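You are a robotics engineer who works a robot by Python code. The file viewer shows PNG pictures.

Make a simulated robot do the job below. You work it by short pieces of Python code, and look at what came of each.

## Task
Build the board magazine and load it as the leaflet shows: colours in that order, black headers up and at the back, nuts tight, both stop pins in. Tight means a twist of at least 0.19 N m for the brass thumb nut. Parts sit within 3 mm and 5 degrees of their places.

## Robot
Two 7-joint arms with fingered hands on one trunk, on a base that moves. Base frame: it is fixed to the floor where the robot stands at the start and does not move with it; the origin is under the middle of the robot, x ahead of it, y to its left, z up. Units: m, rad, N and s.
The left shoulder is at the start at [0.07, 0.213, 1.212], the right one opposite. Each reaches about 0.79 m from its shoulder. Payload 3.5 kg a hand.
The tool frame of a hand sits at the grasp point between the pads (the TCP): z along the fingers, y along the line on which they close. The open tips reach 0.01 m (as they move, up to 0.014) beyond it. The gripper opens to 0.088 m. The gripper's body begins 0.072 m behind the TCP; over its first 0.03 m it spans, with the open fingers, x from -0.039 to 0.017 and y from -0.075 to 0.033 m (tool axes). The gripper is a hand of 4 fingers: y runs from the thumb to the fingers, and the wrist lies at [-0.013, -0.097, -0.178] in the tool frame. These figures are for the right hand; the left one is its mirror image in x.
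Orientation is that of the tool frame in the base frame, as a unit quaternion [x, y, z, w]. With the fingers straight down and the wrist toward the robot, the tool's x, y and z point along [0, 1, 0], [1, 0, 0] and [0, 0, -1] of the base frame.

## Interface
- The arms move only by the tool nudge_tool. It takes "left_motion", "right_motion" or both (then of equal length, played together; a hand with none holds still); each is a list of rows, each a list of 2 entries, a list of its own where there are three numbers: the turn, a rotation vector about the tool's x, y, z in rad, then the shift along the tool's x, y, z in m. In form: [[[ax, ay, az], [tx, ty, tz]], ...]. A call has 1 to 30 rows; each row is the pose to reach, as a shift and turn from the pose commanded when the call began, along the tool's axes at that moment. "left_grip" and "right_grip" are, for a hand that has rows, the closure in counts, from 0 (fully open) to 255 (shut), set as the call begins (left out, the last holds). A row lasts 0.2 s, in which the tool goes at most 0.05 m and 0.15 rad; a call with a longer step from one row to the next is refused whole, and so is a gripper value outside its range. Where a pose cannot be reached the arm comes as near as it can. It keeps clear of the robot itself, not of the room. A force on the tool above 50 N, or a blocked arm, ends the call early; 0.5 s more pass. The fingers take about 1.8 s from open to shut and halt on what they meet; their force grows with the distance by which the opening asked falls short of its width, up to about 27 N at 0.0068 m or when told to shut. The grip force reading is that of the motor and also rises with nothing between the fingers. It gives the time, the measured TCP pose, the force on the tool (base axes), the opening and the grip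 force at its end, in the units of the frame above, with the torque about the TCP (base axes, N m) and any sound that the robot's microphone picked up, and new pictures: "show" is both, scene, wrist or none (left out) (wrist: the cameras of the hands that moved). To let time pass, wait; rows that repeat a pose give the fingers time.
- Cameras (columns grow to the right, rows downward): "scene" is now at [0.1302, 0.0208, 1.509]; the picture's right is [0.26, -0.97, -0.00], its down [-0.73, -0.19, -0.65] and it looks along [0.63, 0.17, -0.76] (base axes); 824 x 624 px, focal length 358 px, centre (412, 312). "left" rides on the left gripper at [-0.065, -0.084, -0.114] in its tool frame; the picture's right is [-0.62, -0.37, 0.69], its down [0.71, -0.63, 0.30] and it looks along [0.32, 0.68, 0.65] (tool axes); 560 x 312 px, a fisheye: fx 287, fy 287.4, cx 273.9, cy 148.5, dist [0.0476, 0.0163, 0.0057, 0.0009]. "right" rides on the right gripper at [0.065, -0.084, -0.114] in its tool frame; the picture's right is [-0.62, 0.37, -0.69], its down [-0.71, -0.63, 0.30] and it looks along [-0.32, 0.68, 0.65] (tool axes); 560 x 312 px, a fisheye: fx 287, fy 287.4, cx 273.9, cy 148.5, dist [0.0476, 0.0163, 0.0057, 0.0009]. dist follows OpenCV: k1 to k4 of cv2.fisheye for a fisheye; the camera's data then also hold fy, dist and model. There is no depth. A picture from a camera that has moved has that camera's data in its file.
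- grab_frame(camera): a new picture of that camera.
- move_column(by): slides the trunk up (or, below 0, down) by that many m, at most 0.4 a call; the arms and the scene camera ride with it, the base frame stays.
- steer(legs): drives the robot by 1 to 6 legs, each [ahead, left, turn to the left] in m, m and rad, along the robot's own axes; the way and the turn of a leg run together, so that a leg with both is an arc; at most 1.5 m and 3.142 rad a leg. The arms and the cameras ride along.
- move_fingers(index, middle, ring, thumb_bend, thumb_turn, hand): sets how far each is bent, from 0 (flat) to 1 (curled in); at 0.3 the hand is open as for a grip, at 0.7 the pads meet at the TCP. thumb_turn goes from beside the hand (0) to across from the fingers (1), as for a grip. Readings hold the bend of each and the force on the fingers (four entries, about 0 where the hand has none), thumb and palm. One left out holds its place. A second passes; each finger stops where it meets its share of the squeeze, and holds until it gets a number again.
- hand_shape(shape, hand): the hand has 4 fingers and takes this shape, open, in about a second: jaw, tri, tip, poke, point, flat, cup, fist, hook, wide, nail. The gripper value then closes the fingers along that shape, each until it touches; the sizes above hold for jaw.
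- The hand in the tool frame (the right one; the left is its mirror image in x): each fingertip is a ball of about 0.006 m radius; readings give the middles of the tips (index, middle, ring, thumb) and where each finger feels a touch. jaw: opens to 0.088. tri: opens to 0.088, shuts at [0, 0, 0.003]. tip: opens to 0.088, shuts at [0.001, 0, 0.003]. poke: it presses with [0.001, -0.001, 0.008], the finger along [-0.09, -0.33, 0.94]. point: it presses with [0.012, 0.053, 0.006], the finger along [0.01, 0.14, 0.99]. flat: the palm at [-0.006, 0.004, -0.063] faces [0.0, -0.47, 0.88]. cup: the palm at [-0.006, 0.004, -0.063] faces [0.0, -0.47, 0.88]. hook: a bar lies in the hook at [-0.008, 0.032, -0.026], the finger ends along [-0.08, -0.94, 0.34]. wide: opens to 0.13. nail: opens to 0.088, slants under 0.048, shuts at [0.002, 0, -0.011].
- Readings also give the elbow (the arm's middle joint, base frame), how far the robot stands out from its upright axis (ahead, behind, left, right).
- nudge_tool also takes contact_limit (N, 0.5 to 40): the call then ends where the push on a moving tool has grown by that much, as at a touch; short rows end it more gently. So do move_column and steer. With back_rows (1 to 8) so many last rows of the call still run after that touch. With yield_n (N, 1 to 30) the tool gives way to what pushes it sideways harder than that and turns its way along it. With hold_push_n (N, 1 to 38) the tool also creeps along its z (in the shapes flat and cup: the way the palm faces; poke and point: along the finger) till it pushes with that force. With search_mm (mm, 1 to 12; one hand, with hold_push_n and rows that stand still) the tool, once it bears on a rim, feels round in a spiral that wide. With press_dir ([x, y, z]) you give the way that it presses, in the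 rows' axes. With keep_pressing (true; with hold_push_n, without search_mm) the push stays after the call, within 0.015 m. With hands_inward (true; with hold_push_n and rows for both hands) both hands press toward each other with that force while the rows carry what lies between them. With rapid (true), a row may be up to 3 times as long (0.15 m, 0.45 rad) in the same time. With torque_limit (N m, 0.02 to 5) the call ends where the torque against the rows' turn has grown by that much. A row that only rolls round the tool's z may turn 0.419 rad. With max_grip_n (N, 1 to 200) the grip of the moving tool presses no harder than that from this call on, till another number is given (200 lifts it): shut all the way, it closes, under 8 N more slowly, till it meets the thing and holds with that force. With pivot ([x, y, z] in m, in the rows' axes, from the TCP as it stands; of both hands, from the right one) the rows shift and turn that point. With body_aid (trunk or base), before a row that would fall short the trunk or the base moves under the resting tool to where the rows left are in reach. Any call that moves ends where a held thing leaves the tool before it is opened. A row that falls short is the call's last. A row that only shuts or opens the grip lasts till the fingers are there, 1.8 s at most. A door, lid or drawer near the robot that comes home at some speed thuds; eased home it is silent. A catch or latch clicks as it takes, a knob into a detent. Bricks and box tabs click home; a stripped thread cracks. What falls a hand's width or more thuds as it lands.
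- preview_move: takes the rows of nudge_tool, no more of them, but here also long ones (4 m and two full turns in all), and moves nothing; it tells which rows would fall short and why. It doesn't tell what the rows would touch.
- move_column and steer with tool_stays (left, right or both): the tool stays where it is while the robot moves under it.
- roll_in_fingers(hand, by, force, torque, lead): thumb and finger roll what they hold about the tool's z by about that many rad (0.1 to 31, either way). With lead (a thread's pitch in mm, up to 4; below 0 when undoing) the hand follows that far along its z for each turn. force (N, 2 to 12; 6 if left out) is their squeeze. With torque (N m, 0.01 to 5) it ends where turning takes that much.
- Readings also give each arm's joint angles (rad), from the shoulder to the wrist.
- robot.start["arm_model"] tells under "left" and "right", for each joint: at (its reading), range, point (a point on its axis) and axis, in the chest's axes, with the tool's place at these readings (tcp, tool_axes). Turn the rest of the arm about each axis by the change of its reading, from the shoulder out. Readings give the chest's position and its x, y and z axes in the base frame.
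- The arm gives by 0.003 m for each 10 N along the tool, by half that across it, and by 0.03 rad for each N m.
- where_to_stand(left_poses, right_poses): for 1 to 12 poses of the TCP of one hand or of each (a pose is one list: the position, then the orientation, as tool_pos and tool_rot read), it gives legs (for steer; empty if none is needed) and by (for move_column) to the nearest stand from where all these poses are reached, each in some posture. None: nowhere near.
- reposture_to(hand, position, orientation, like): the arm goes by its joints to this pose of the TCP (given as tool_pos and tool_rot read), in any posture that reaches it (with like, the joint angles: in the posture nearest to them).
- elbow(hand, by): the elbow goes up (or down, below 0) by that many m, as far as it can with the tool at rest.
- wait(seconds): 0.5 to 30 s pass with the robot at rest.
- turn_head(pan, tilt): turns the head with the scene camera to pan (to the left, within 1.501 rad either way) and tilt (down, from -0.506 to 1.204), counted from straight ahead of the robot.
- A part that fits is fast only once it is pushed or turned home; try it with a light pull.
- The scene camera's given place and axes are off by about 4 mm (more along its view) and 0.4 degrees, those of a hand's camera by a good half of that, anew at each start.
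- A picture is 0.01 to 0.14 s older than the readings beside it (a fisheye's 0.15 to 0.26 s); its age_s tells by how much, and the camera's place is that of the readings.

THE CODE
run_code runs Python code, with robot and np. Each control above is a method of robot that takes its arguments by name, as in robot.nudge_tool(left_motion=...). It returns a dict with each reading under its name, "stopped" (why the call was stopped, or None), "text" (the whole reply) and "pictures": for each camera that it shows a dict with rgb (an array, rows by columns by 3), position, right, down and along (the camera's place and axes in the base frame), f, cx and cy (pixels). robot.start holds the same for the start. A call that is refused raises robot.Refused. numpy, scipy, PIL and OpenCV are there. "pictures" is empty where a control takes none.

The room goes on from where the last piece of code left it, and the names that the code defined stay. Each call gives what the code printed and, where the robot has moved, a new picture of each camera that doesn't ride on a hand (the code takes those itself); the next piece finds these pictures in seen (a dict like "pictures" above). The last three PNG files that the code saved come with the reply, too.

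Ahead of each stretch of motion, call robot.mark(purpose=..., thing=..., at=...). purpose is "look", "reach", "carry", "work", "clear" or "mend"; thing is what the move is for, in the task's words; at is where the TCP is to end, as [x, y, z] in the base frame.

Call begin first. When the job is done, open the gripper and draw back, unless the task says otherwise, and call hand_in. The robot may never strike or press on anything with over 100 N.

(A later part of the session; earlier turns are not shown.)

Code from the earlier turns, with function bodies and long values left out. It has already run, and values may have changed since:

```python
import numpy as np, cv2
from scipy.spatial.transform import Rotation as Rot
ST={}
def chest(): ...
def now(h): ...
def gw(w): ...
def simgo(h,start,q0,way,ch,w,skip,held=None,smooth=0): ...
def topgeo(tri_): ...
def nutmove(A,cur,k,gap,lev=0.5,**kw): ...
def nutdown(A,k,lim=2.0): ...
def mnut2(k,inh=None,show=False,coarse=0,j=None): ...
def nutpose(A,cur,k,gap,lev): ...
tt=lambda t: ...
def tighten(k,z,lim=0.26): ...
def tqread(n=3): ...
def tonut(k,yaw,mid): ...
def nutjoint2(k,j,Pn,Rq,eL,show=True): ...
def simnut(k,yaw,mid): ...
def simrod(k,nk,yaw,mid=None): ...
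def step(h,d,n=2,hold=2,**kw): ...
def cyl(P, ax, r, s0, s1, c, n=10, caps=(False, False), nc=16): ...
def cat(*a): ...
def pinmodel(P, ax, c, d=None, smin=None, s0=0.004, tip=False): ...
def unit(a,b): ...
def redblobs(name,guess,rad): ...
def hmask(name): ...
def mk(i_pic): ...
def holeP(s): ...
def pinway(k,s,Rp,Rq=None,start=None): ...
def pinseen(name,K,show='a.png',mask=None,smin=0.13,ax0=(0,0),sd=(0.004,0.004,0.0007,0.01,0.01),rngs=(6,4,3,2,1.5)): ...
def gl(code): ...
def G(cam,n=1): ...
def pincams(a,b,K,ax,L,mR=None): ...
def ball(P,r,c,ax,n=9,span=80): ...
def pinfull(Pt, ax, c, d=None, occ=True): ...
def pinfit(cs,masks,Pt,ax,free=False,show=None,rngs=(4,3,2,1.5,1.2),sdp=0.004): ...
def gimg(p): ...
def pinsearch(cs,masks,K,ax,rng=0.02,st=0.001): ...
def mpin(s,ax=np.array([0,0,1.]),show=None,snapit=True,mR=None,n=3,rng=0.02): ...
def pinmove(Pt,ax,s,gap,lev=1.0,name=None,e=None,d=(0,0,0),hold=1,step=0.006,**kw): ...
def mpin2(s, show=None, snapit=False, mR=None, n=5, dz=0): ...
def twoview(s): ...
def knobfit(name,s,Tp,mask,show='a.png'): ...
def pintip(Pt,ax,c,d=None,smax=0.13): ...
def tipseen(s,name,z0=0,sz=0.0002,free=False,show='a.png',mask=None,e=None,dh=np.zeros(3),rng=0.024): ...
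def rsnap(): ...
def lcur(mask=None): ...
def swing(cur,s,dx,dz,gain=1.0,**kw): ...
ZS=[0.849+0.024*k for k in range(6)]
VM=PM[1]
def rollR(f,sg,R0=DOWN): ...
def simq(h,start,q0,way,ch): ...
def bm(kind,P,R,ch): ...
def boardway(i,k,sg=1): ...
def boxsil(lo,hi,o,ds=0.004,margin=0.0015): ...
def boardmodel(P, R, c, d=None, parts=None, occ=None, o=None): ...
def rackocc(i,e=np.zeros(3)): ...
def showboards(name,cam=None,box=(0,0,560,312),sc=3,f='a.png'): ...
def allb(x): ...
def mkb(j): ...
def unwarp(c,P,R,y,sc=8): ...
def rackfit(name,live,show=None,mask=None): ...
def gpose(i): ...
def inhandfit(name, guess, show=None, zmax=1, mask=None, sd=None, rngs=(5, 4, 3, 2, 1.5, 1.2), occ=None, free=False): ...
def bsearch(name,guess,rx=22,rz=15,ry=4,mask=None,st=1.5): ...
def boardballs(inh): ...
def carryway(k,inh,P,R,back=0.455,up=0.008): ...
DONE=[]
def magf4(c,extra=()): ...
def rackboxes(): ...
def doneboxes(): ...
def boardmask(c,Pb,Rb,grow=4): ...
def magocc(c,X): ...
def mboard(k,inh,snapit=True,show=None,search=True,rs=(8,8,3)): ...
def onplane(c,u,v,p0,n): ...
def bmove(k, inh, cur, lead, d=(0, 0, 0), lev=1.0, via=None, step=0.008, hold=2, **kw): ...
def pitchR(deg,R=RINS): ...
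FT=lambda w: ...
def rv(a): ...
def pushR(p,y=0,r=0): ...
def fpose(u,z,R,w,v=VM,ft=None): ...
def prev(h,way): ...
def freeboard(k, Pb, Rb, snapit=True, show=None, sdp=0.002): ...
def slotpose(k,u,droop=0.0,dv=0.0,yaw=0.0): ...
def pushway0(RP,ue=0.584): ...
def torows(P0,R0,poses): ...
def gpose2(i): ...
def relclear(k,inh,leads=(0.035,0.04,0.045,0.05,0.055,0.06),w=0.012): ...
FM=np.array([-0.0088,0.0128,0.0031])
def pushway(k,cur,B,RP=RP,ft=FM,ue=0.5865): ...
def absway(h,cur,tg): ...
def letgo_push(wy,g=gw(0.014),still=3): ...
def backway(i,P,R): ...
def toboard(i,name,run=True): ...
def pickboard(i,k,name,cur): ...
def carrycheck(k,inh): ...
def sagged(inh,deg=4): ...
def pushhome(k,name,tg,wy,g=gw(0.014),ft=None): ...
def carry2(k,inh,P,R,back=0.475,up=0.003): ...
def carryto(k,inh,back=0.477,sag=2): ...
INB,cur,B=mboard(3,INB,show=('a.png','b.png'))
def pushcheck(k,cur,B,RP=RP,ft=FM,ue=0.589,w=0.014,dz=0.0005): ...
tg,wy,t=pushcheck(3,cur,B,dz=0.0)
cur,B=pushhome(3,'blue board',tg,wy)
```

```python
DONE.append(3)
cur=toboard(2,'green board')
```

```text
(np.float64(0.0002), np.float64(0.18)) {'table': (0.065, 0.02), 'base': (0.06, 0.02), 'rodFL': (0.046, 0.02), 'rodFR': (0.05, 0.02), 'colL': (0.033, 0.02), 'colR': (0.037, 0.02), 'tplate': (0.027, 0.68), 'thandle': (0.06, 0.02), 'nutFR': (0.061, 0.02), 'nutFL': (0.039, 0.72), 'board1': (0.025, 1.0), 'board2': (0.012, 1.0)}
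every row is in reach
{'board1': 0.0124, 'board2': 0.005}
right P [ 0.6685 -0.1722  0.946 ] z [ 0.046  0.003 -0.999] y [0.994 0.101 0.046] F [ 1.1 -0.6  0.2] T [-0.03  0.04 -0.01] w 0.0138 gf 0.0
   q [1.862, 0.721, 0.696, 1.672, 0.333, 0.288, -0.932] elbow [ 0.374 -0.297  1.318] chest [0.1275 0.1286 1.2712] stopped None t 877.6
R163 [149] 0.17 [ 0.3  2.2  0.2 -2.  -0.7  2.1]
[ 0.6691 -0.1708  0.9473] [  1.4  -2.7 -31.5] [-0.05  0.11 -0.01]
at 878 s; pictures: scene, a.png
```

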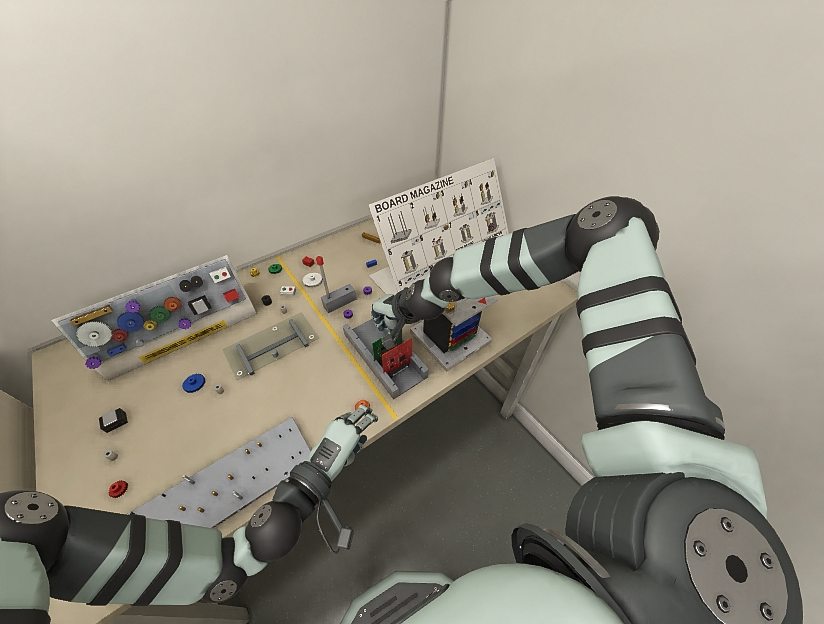

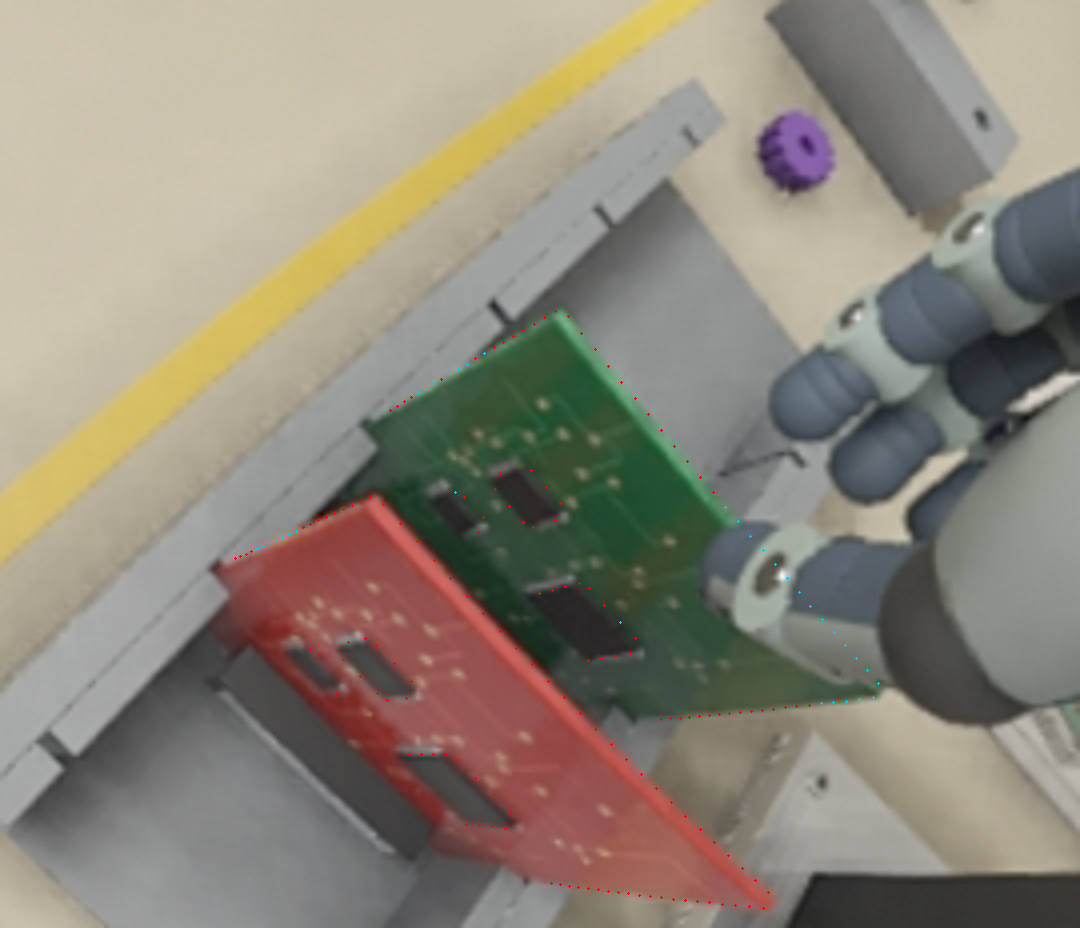

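```python
INB=pickboard(2,4,'green board',cur)
if INB is not None: way,s,t=carrycheck(4,sagged(INB,2))
```

```text
right P [ 0.6723 -0.1757  0.9162] z [ 0.041 -0.004 -0.999] y [0.994 0.103 0.04 ] F [-0.1  0.4  0.2] T [-0.02 -0.02 -0.01] w 0.0138 gf 0.0
   q [1.78, 0.686, 0.681, 1.595, 0.269, 0.286, -0.953] elbow [ 0.382 -0.291  1.298] chest [0.1284 0.1289 1.2714] stopped None t 879.4
right P [ 0.6721 -0.1761  0.9158] z [ 0.041 -0.004 -0.999] y [0.994 0.103 0.04 ] F [ 0.4 -0.8  0.4] T [-0.03 -0.01  0.06] w 0.0 gf 19.9
   q [1.782, 0.688, 0.681, 1.595, 0.269, 0.286, -0.951] elbow [ 0.382 -0.292  1.3  ] chest [0.1285 0.1289 1.2714] stopped None t 880.5
[6.3, 1.3, 1.8, 0.0, 9.2, 0.0] [[0.0049, 0.0029, 0.004], [-0.0099, 0.0035, 0.0018], [-0.0244, 0.0013, 0.0007], [0.0011, -0.0078, 0.0024]]
right P [ 0.6724 -0.1766  0.9683] z [ 0.04  -0.002 -0.999] y [0.992 0.12  0.039] F [ 0.6  0.1 -0.4] T [-0.01 -0.01  0.05] w 0.0 gf 20.1
   q [1.906, 0.738, 0.721, 1.67, 0.386, 0.237, -0.949] elbow [ 0.366 -0.3    1.33 ] chest [0.1276 0.129  1.2731] stopped None t 883.0
coarse (np.float64(2.0), np.float64(2.0), np.float64(0.0))
R164 [142] 0.2 in tool [  0.5  -0.4 -10.2] [ 5.18  0.81 12.42] sd [0.1 0.3 0.4 2.1 1.6 4.5]
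(array([2.4496, 2.3871, 0.4783, 2.0725, 0.5079, 0.4619, 0.7326]), np.float64(0.0003), np.float64(0.16)) {'rack': (0.048, 0.02), 'board1': (0.023, 0.12), 'tplate': (0.015, 0.76), 'nutBL': (0.068, 0.02), 'nutFL': (0.045, 0.76), 'rodFL': (0.033, 1.0), 'colL': (0.024, 1.0), 'colR': (0.024, 1.0), 'thandle': (0.054, 1.0), 'nutFR': (0.046, 1.0), 'rodFR': (0.033, 1.0)}
every row is in reach
at 883 s; pictures: scene, a.png
```

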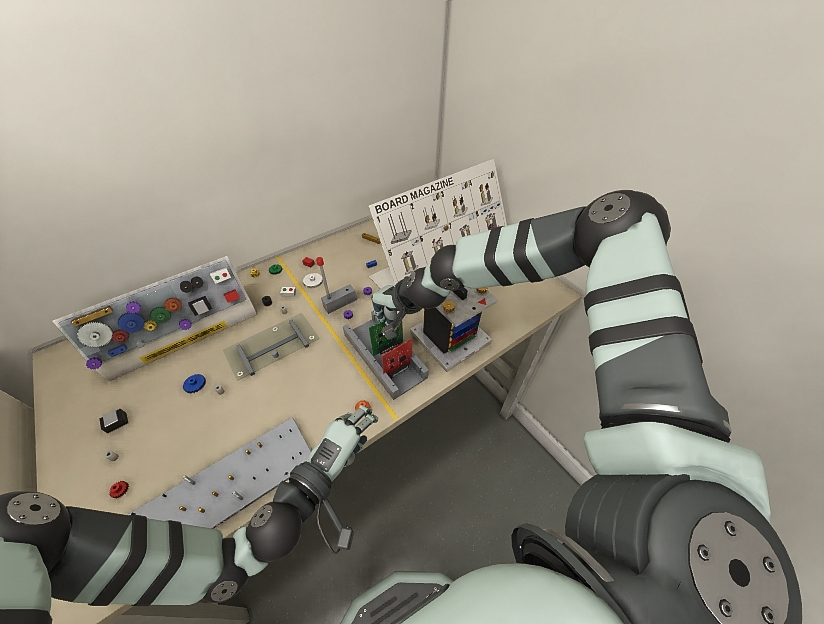

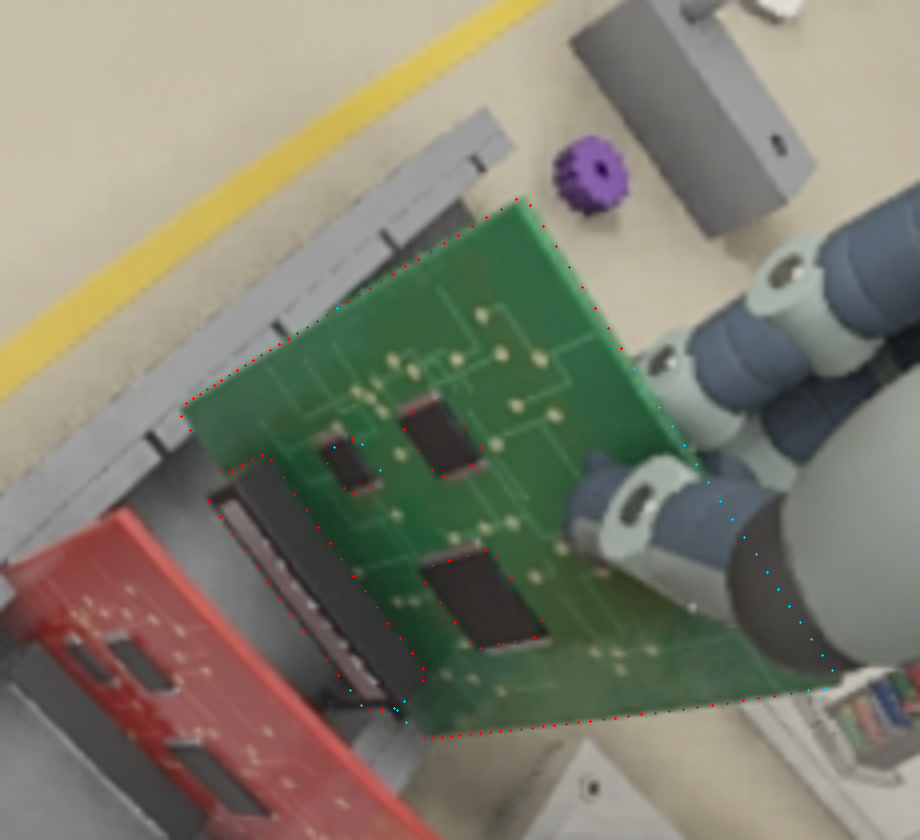

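```python
_carry3=carry2
def carry2(k,inh,P,R,back=0.475,up=0.003):
    way=_carry3(k,inh,P,R,back,up)
    if k>=4: way[-2]=(np.array([0.434,-0.323,way[-2][0][2]-0.004]),way[-2][1]); way[-3]=(way[-3][0]+[-0.006,0.003,-0.004],way[-3][1])
    return way
INB,cur,B=carryto(4,INB,back=0.475,sag=3)
```

```text
(array([2.4586, 2.4169, 0.4754, 2.0619, 0.4948, 0.4466, 0.6944]), np.float64(0.0002), np.float64(0.12)) {'rack': (0.048, 0.02), 'board1': (0.022, 0.12), 'tplate': (0.02, 0.76), 'nutBL': (0.068, 0.02), 'nutFL': (0.044, 1.0), 'rodFL': (0.033, 1.0), 'colL': (0.025, 1.0), 'colR': (0.025, 1.0), 'rodFR': (0.033, 1.0), 'thandle': (0.053, 1.0), 'nutFR': (0.044, 1.0)}
every row is in reach
right P [ 0.4838 -0.3456  0.9435] z [ 0.999  0.007 -0.035] y [-0.033 -0.219 -0.975] F [-0.   0.4 -0.8] T [-0.03  0.03  0.02] w 0.0 gf 20.3
   q [2.347, 2.276, 0.424, 2.075, 0.332, 0.415, 0.771] elbow [ 0.027 -0.305  1.124] chest [0.1258 0.1285 1.2709] stopped None t 890.3
coarse (np.float64(-2.0), np.float64(-1.0), np.float64(-0.5))
R165 [139] 0.21 in tool [  0.7  -2.5 -11.3] [ 0.59 -0.19 10.88] sd [0.1 0.2 0.3 1.5 1.3 3.2]
L165 n [318] med 0.288 [-1.2 -3.   2.5  5.8  6.5  4.8]
R165 n [262] med 0.278 [ 1.2 -3.1  2.3  5.   4.2 -2.4]
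n [330, 262, 109, 139] med 0.26 shift [ 0.2  0.1 -0. ] | lead L [-27.7  37.1  -0.8] R [-27.1 -42.9   1.3] mid [-27.43  -2.9    0.27] roll,pitch dn,yaw [-1.47  1.57  0.39] in tool [ 0.6 -0.2 10.8]
at 890 s; pictures: scene, a.png, b.png
```

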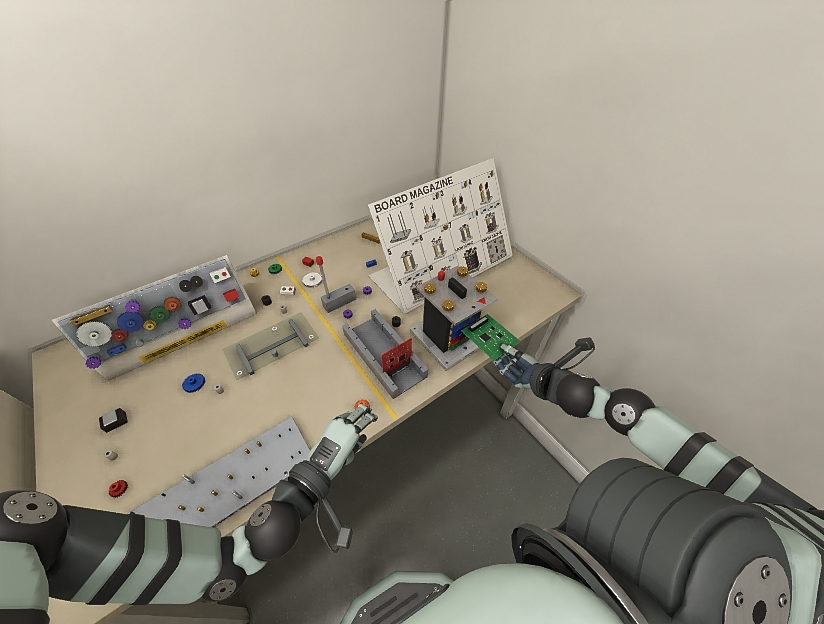

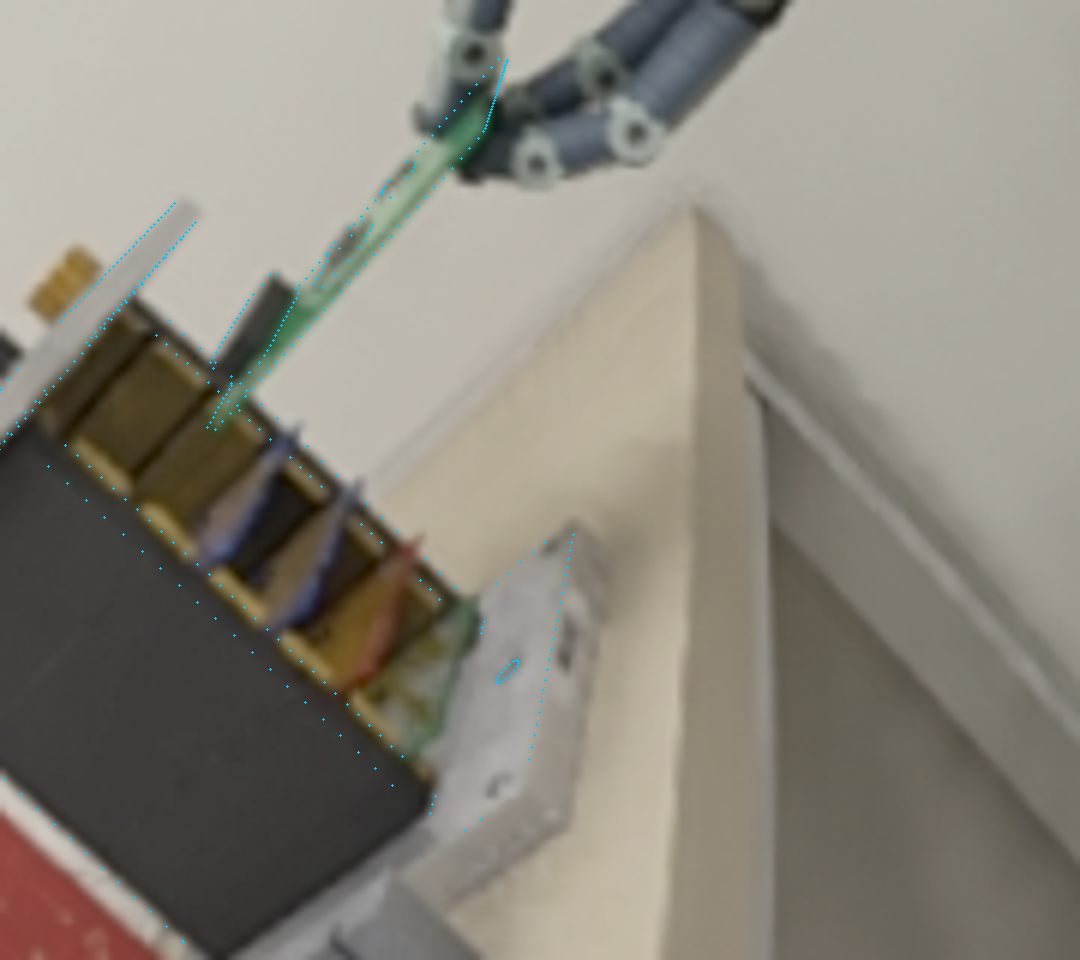

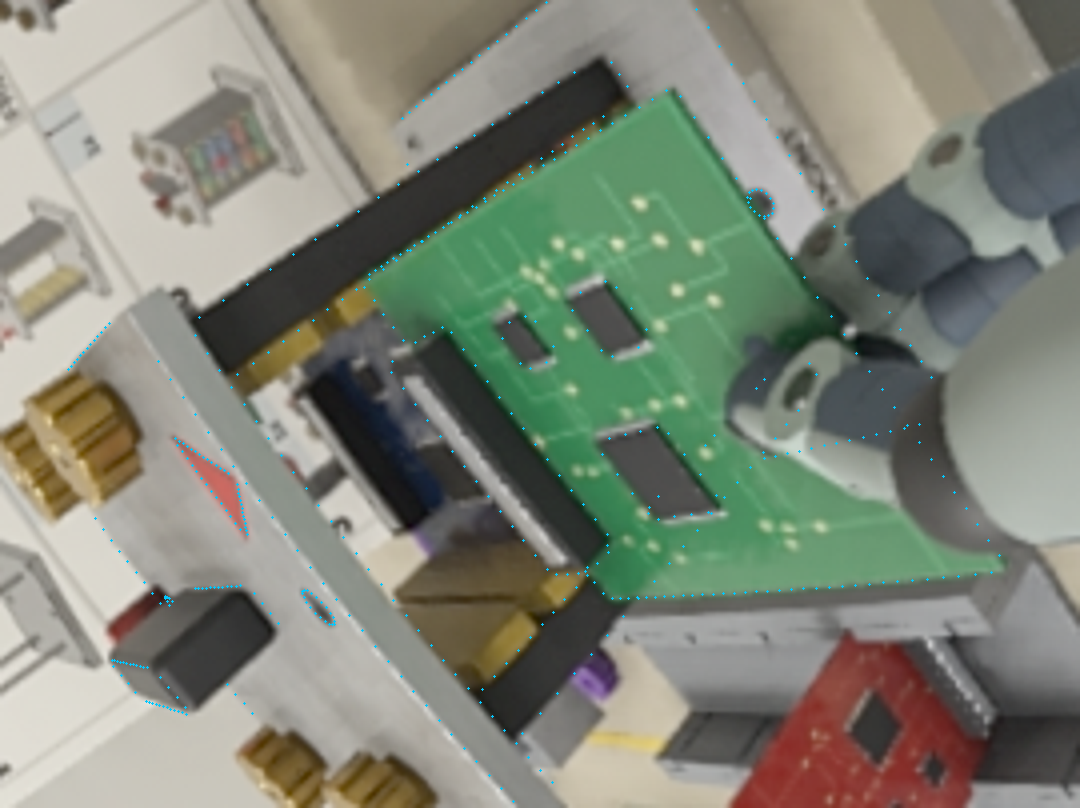

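```python
r=bmove(4,INB,cur,-0.007,step=0.007)
INB,cur,B=mboard(4,INB,show=('a.png','b.png'))
relclear(4,INB,leads=(0.045,0.05,0.055),w=0.022)
```

```text
hand shift [20.5  3.5 -2.7]
right P [ 0.5059 -0.3419  0.9409] z [ 1.     0.001 -0.01 ] y [-0.009 -0.195 -0.981] F [ 0.3 -0.6  0. ] T [-0.02  0.04  0.02] w 0.0 gf 20.1
   q [2.45, 2.262, 0.337, 2.032, 0.312, 0.421, 0.784] elbow [ 0.045 -0.309  1.114] chest [0.1261 0.1284 1.2709] stopped None t 891.3
coarse (np.float64(-0.5), np.float64(-1.0), np.float64(-0.5))
R166 [146] 0.19 in tool [  1.   -3.4 -11. ] [-0.36 -0.56 10.94] sd [0.1 0.2 0.3 1.7 1.3 3.3]
L166 n [284] med 0.293 [ 18.2   4.6   4.    8.1  10.9 -34. ]
R166 n [272] med 0.269 [ 0.9 -2.4  0.8  4.4  3.  -1.8]
n [295, 281, 116, 147] med 0.27 shift [0.1 0.1 0. ] | lead L [-7.3 40.5 -1.6] R [ -6.7 -39.5  -1.3] mid [-6.99  0.54 -1.45] roll,pitch dn,yaw [-0.22  1.19  0.42] in tool [-0.3 -0.5 10.7]
0.045 [ 0.5566 -0.3446  0.9415] {'table': 0.0689, 'base': 0.0658, 'tplate': 0.0188, 'colL': 0.0368, 'colR': 0.0426} every row is in reach
0.05 [ 0.5616 -0.3446  0.9415] {'table': 0.0686, 'base': 0.0632, 'tplate': 0.0171, 'colL': 0.0322, 'colR': 0.0385} every row is in reach
0.055 [ 0.5666 -0.3446  0.9415] {'table': 0.0686, 'base': 0.0608, 'tplate': 0.0156, 'colL': 0.0276, 'colR': 0.0347} every row is in reach
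at 891 s; pictures: scene, a.png, b.png
```

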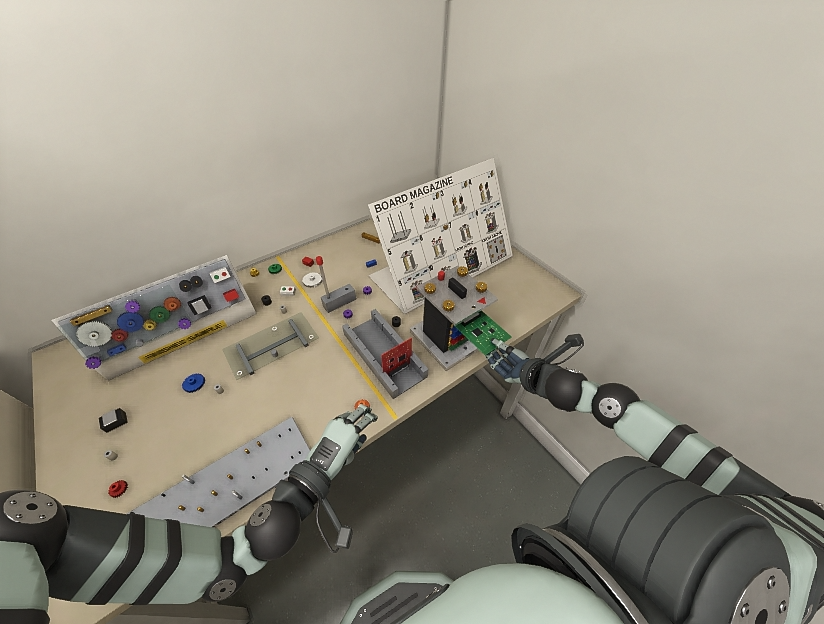

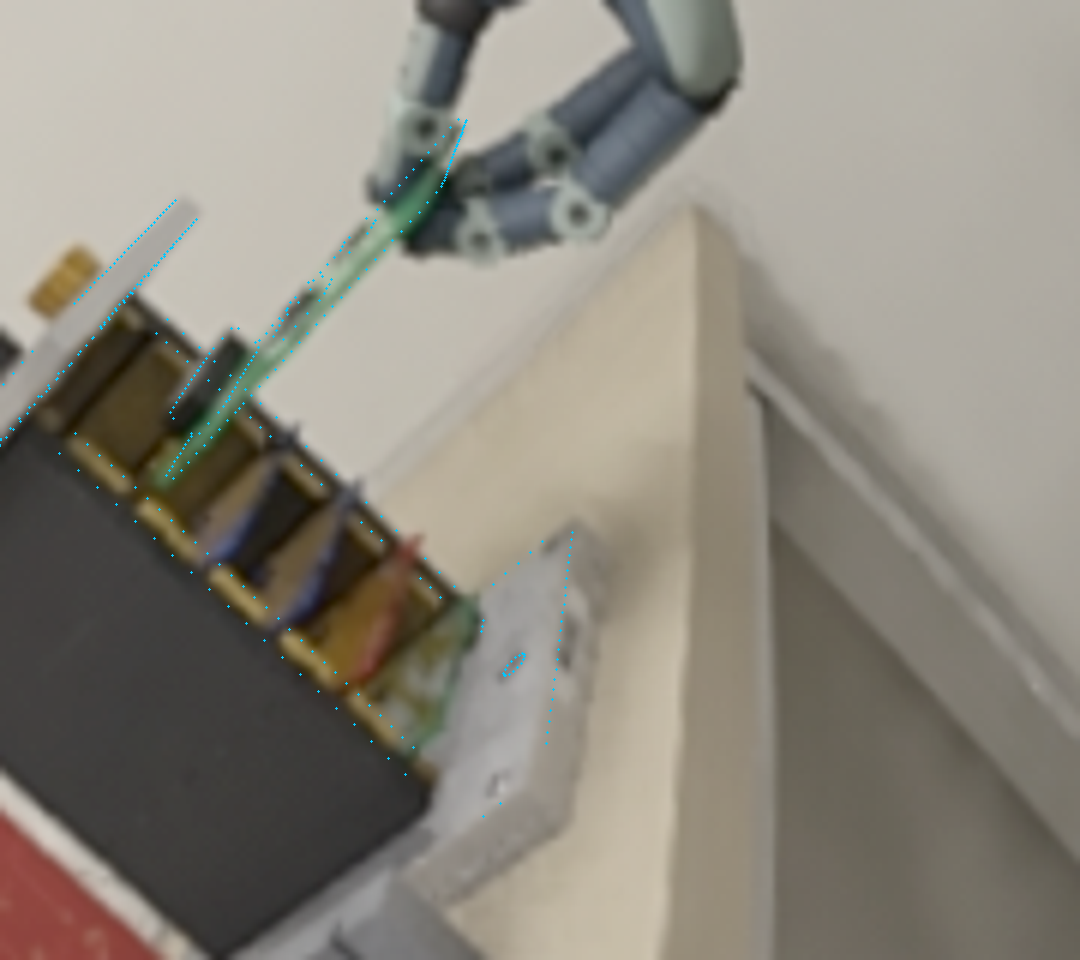

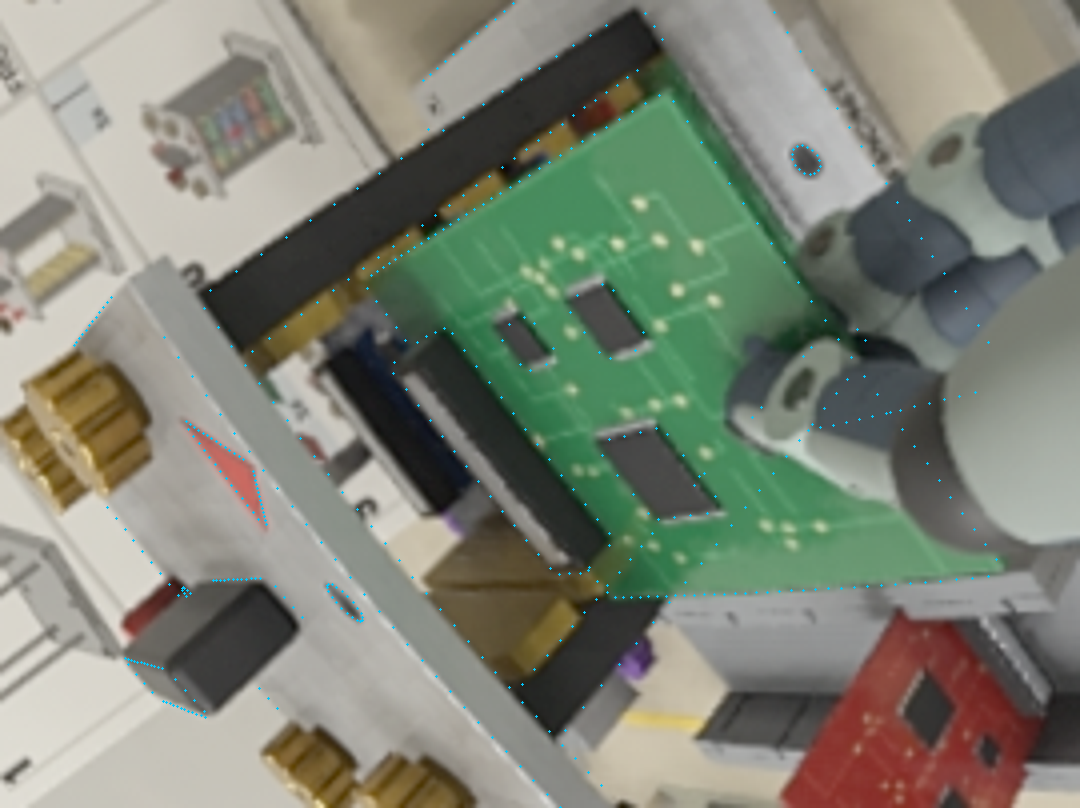

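```python
r=bmove(4,INB,cur,0.048,d=(0,0,0.0),via=-0.003,step=0.0045,contact_limit=3)
INB,cur,B=mboard(4,INB,show=('a.png','b.png')); print(cur[0])
FTH=lambda w: np.array([0,-0.0068-w/2,0.002])
def pushway(k,cur,B,RP=RP,ft=FM,ue=0.5865):
    e=B[0][0]; lead=e+0.1-0.6005; dr=0.0011/(lead-0.008)*(0.6085-e); f0=cur[0]+cur[1]@ft; ze=ZS[k]-dr
    Rm=lambda f: Rot.from_rotvec(Rot.from_matrix(RP@cur[1].T).as_rotvec()*f).as_matrix()@cur[1]; v=VM
    vm=lambda f: f0[1]+(v-f0[1])*f; sg=np.sign(ze-f0[2]); b=0.0015 if sg<0 else 0
    return [fpose(e-0.007-b,f0[2]+0.001*sg,Rm(0.5),0,vm(0.5),ft),fpose(e-0.0115,(f0[2]+ze)/2,Rm(0.8),0,vm(0.8),ft),fpose(e-0.011,ze-0.0005*sg,RP,0,v,ft),fpose(e-0.005,ze,RP,0,v,ft),fpose((e+ue)/2,ZS[k]-0.0003,RP,0,v,ft),fpose(ue,ZS[k],RP,0,v,ft)]
RP4=pushR(1,-3,0)
tg,wy,t=pushcheck(4,cur,B,RP=RP4,ft=FTH(0.022),w=0.022,dz=0.001)
print([x[0].round(4) for x in tg]); print((tg[-1][0]+tg[-1][1]@np.array([-0.009,0.0168,0.003])).round(4))
```

```text
hand shift [55.   0.1 -0.4]
right P [ 0.559  -0.3421  0.9408] z [ 1.    -0.006  0.006] y [ 0.005 -0.19  -0.982] F [-0.4  0.5  0. ] T [ 0.01 -0.03  0.  ] w 0.0 gf 19.9
   q [2.74, 2.25, 0.148, 1.908, 0.346, 0.473, 0.791] elbow [ 0.094 -0.314  1.095] chest [0.1262 0.1285 1.2713] stopped None t 894.5
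coarse (np.float64(-0.5), np.float64(1.0), np.float64(1.0))
R167 [75] 0.13 in tool [  0.   -2.4 -10. ] [-0.32  0.16 11.62] sd [0.1 0.3 0.4 2.6 3.  5.2]
L167 n [311] med 0.273 [-0.3 -3.1  3.3  6.3 10.3  5.1]
R167 n [226] med 0.266 [ 1.9 -3.1  1.5  3.9  2.4 -1.2]
n [318, 232, 48, 71] med 0.25 shift [ 0.3  0.1 -0.2] | lead L [50.1 40.2 -0.2] R [ 49.4 -39.7  -1.7] mid [49.74  0.25 -0.97] roll,pitch dn,yaw [ 1.12  0.03 -0.54] in tool [-0.2  0.1 11.8]
[ 0.5599 -0.3441  0.9421]
every row is in reach
(array([2.9171, 2.21  , 0.0233, 1.7734, 0.439 , 0.3919, 1.026 ]), np.float64(0.0041), np.float64(0.05)) {'rodFL': (0.022, 1.0), 'rodFR': (0.039, 1.0), 'colL': (0.009, 1.0), 'colR': (0.026, 1.0), 'tplate': (0.022, 1.0), 'thandle': (0.044, 1.0), 'nutFR': (0.053, 1.0), 'nutFL': (0.053, 1.0), 'table': (0.06, 0.8), 'base': (0.046, 1.0)}
[array([ 0.5396, -0.3444,  0.9418]), array([ 0.5365, -0.3446,  0.9347]), array([ 0.5369, -0.3447,  0.9272]), array([ 0.5429, -0.3447,  0.9267]), array([ 0.5673, -0.3447,  0.9279]), array([ 0.5867, -0.3447,  0.9282])]
[ 0.5899 -0.3358  0.9114]
at 895 s; pictures: scene, a.png, b.png
```

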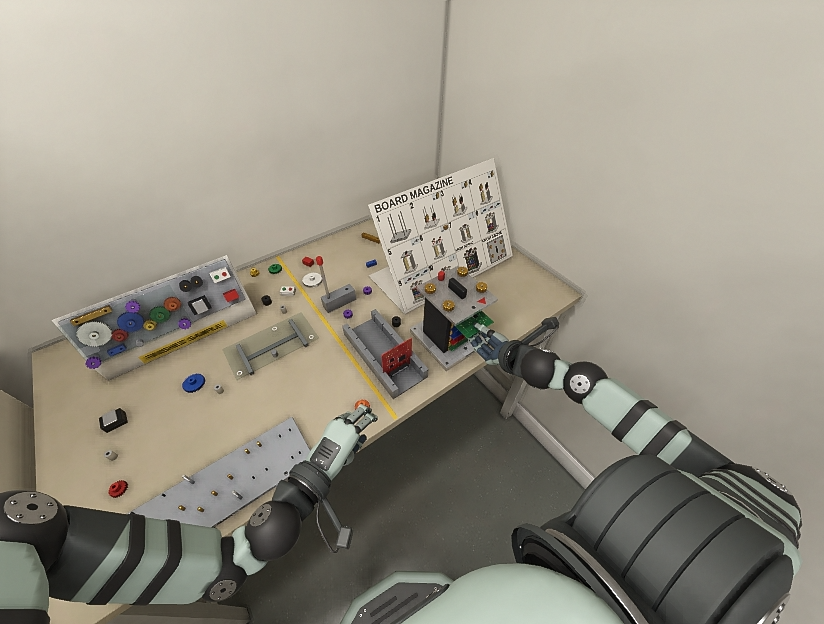

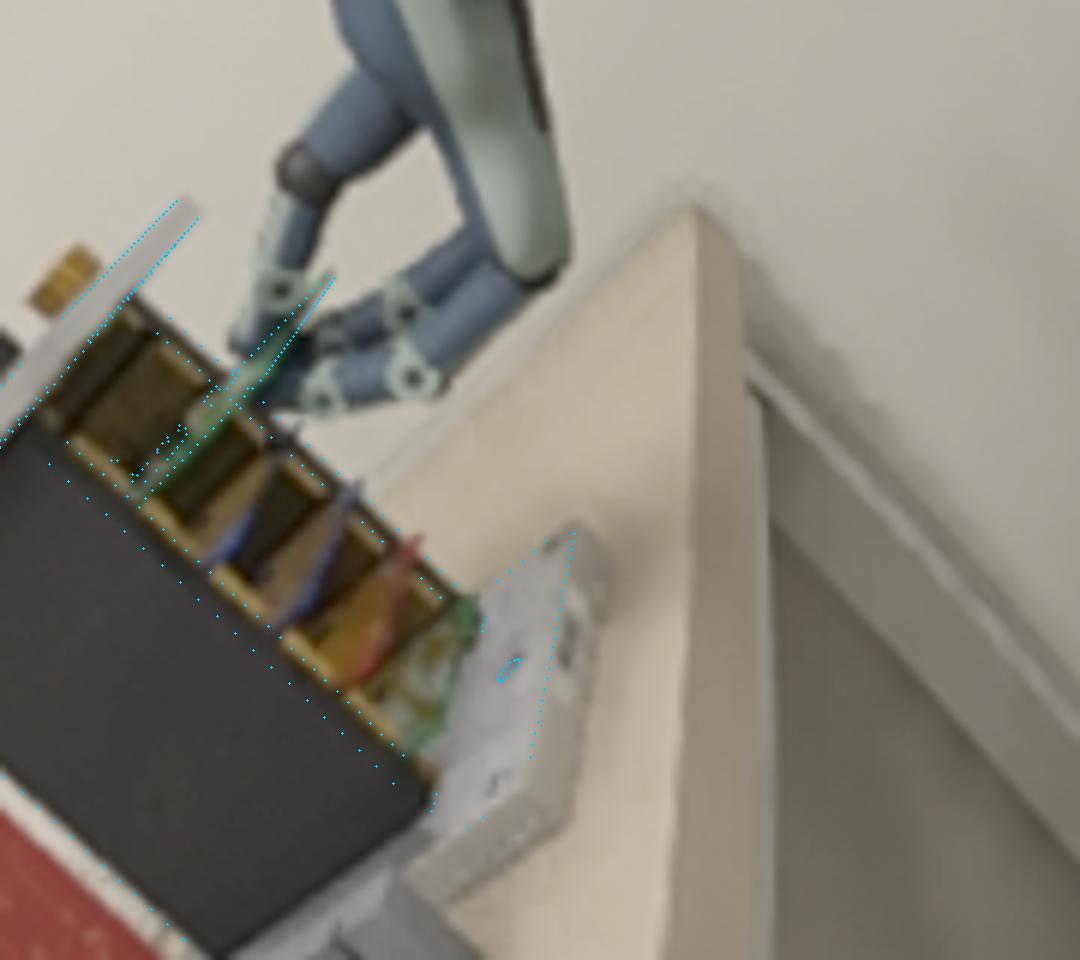

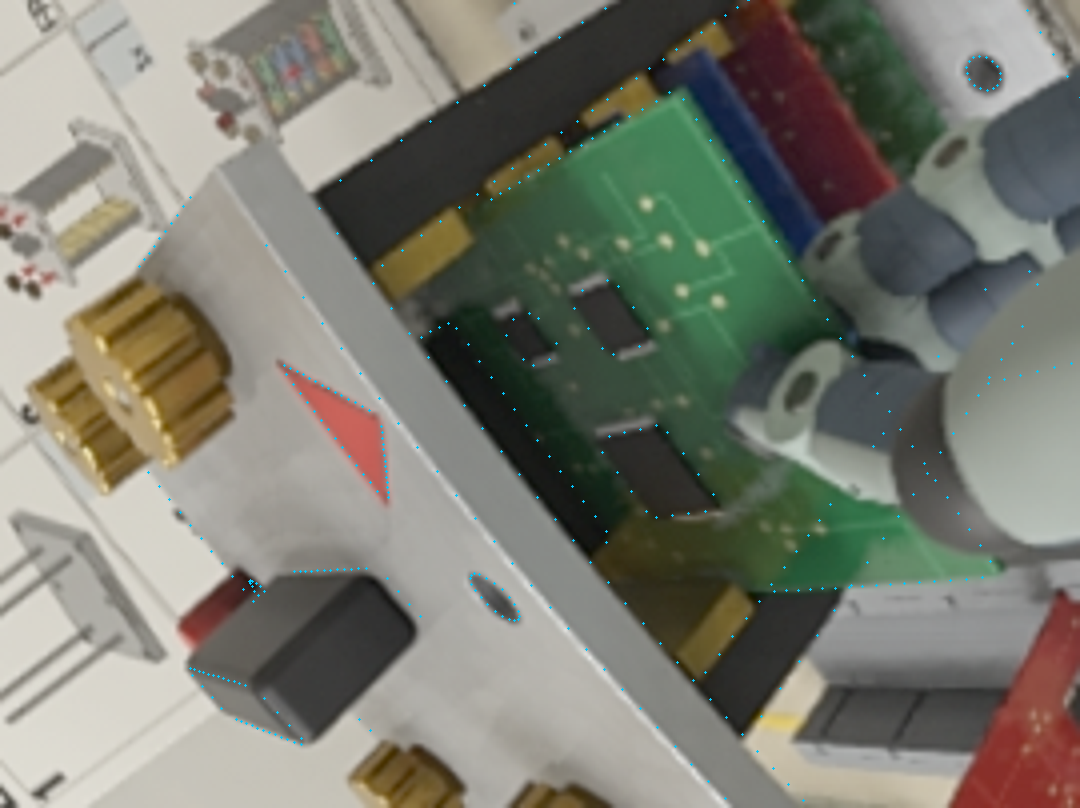

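```python
tg,wy,t=pushcheck(4,cur,B,RP=RP4,ft=FTH(0.024),w=0.024,dz=0.0008,ue=0.588)
cur,B=pushhome(4,'green board',tg,wy,g=gw(0.024),ft=FTH(0.024)); print(ST['right_fingertips'])
```

```text
every row is in reach
(array([2.9171, 2.2132, 0.0234, 1.7707, 0.4392, 0.3913, 1.0223]), np.float64(0.0032), np.float64(0.05)) {'rodFL': (0.023, 1.0), 'rodFR': (0.039, 1.0), 'colL': (0.01, 1.0), 'colR': (0.026, 1.0), 'tplate': (0.023, 1.0), 'thandle': (0.044, 1.0), 'nutFR': (0.053, 1.0), 'nutFL': (0.053, 1.0), 'table': (0.058, 0.8), 'base': (0.045, 1.0)}
21
right P [ 0.5818 -0.3443  0.9272] z [ 0.999 -0.047 -0.007] y [-0.007 -0.005 -1.   ] F [-1.3 -1.  -0.2] T [ 0.01 -0.05  0.  ] w 0.0255 gf 0.1
   q [2.899, 2.272, 0.091, 1.778, 0.476, 0.4, 0.965] elbow [ 0.121 -0.311  1.082] chest [0.1262 0.1283 1.2723] stopped stopped in row 22 (right hand): the force on the tool changed by as much as was asked; the commanded pose now lies on the row's line, as far along as the tool got t 900.6
[0.0, 0.0, 0.0, 0.0, 1.3, 0.0]
0.5899392904516113
L168 n [311] med 0.272 [-0.3 -3.3  3.5  6.7 11.7  5.1]
R168 n [246] med 0.344 [ 1.4 -3.1  0.   3.9  1.3 -0.3]
n [314, 248, 16, 63] med 0.26 trailing edge [ 0.5886 -0.3454  0.9452] dv,dz [-0.6  0.2] roll,pitch dn,yaw [ 0.23 -0.02 -1.38] hand [ 0.5832 -0.3463  0.9273]
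L168 n [311] med 0.272 [-0.3 -3.3  3.5  6.7 11.7  5.1]
R168 n [247] med 0.339 [ 1.3 -3.1 -0.   3.9  1.  -0.3]
n [314, 249, 17, 52] med 0.29 trailing edge [ 0.5892 -0.3454  0.945 ] dv,dz [-0.6 -0. ] roll,pitch dn,yaw [ 0.03 -1.62 -2.47] hand [ 0.5832 -0.3462  0.9272]
[array([ 0.5864, -0.351 ,  0.9093]), array([ 0.5866, -0.3365,  0.9089]), array([ 0.5845, -0.3231,  0.9099]), array([ 0.5852, -0.3464,  0.9465])]
[[0.0046, 0.0179, 0.0036], [-0.0099, 0.0183, 0.0031], [-0.0231, 0.0174, 0.0004], [0.0, -0.0193, 0.0018]]
at 901 s; pictures: scene, a.png, b.png
```

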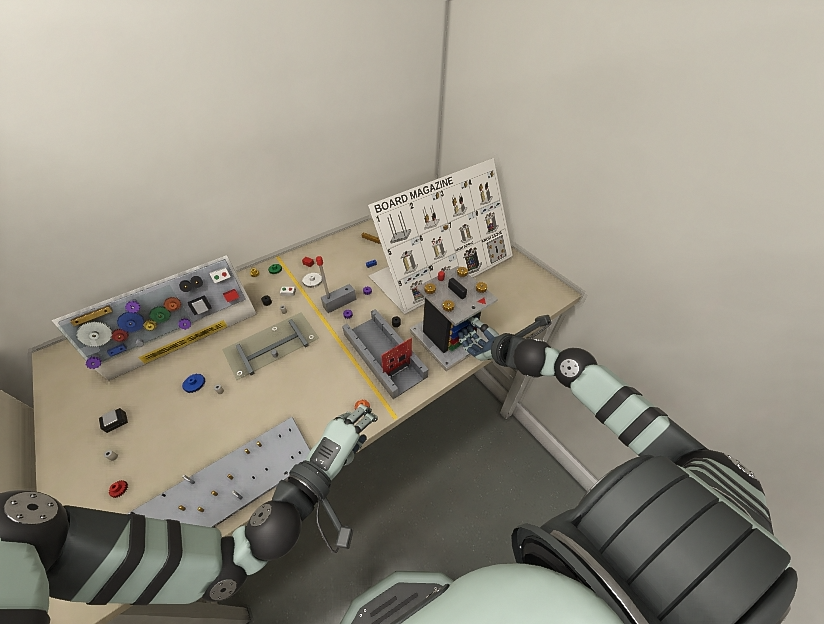

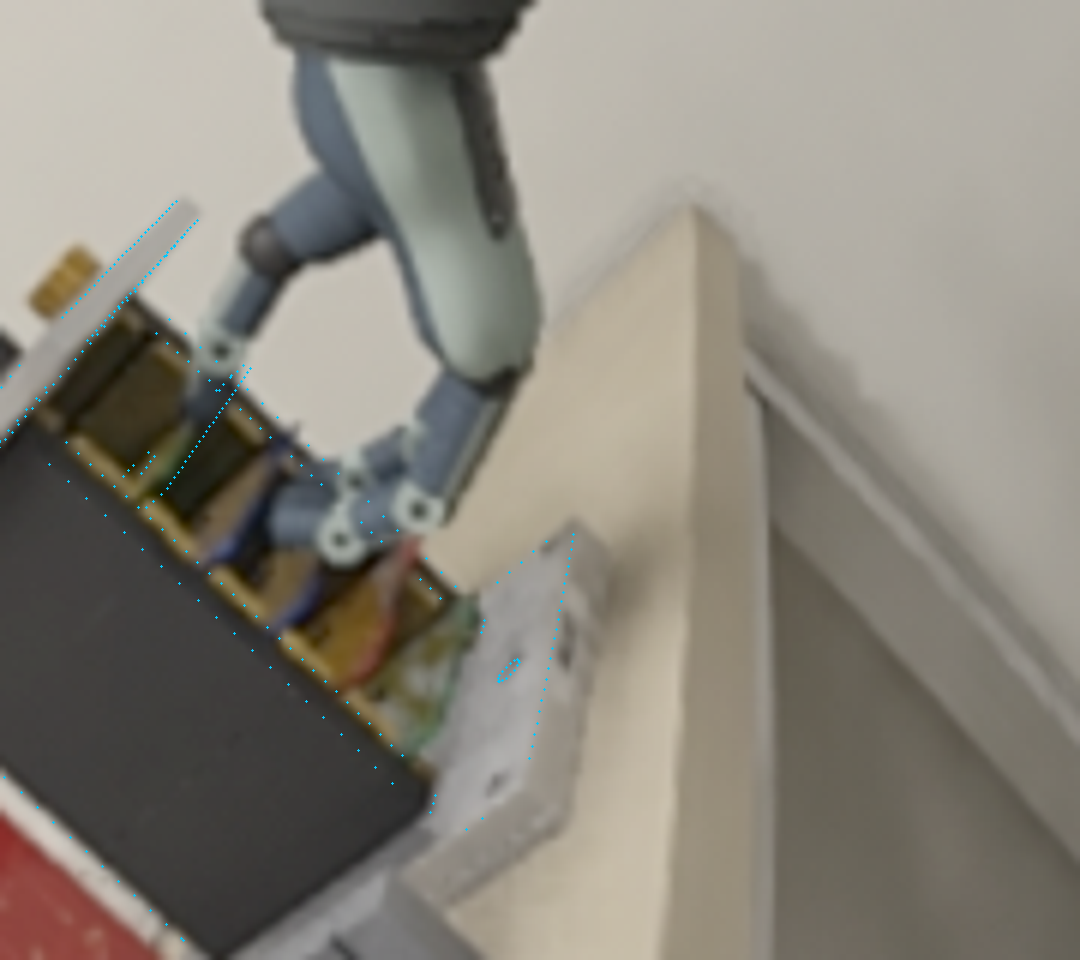

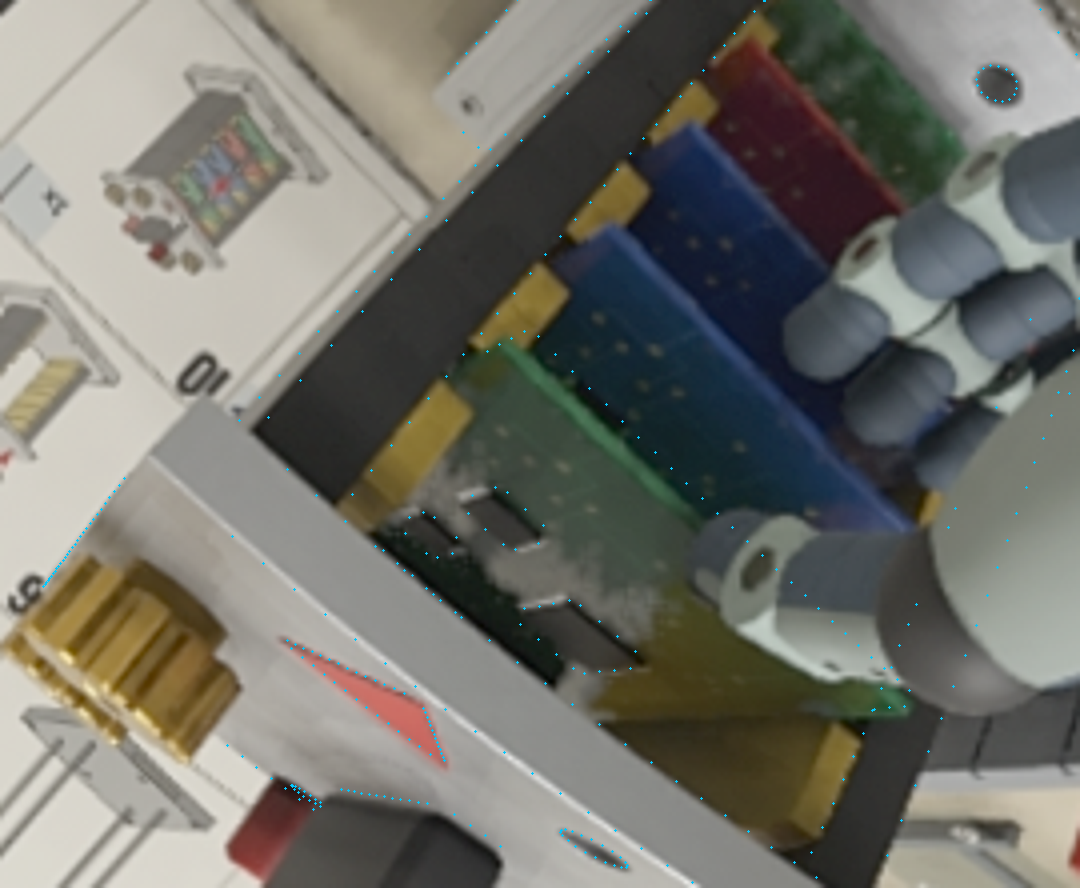

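```python
DONE.append(4)
cur=toboard(1,'red board')
```

```text
(np.float64(0.0002), np.float64(0.16)) {'table': (0.062, 0.02), 'base': (0.056, 0.02), 'rodFL': (0.04, 0.77), 'rodFR': (0.054, 0.02), 'colL': (0.03, 0.02), 'colR': (0.041, 0.02), 'tplate': (0.017, 0.73), 'thandle': (0.062, 0.02), 'nutFR': (0.066, 0.02), 'nutFL': (0.03, 0.8), 'board1': (0.012, 1.0), 'nutBL': (0.067, 0.89)}
every row is in reach
{'board1': 0.005}
right P [ 0.6314 -0.1741  0.9451] z [ 0.053  0.003 -0.999] y [0.993 0.11  0.053] F [ 0.4 -0.5 -0.1] T [-0.   -0.03  0.  ] w 0.0146 gf 0.1
   q [1.911, 0.812, 0.644, 1.833, 0.309, 0.377, -0.965] elbow [ 0.348 -0.315  1.322] chest [0.1267 0.1289 1.2725] stopped None t 906.6
R169 [73] 0.2 [-0.1  1.8  0.1  2.4 -1.   2.9]
[ 0.6314 -0.1722  0.9464] [ -0.8  -1.5 -30.6] [-0.12  0.2  -0.21]
at 907 s; pictures: scene, a.png
```

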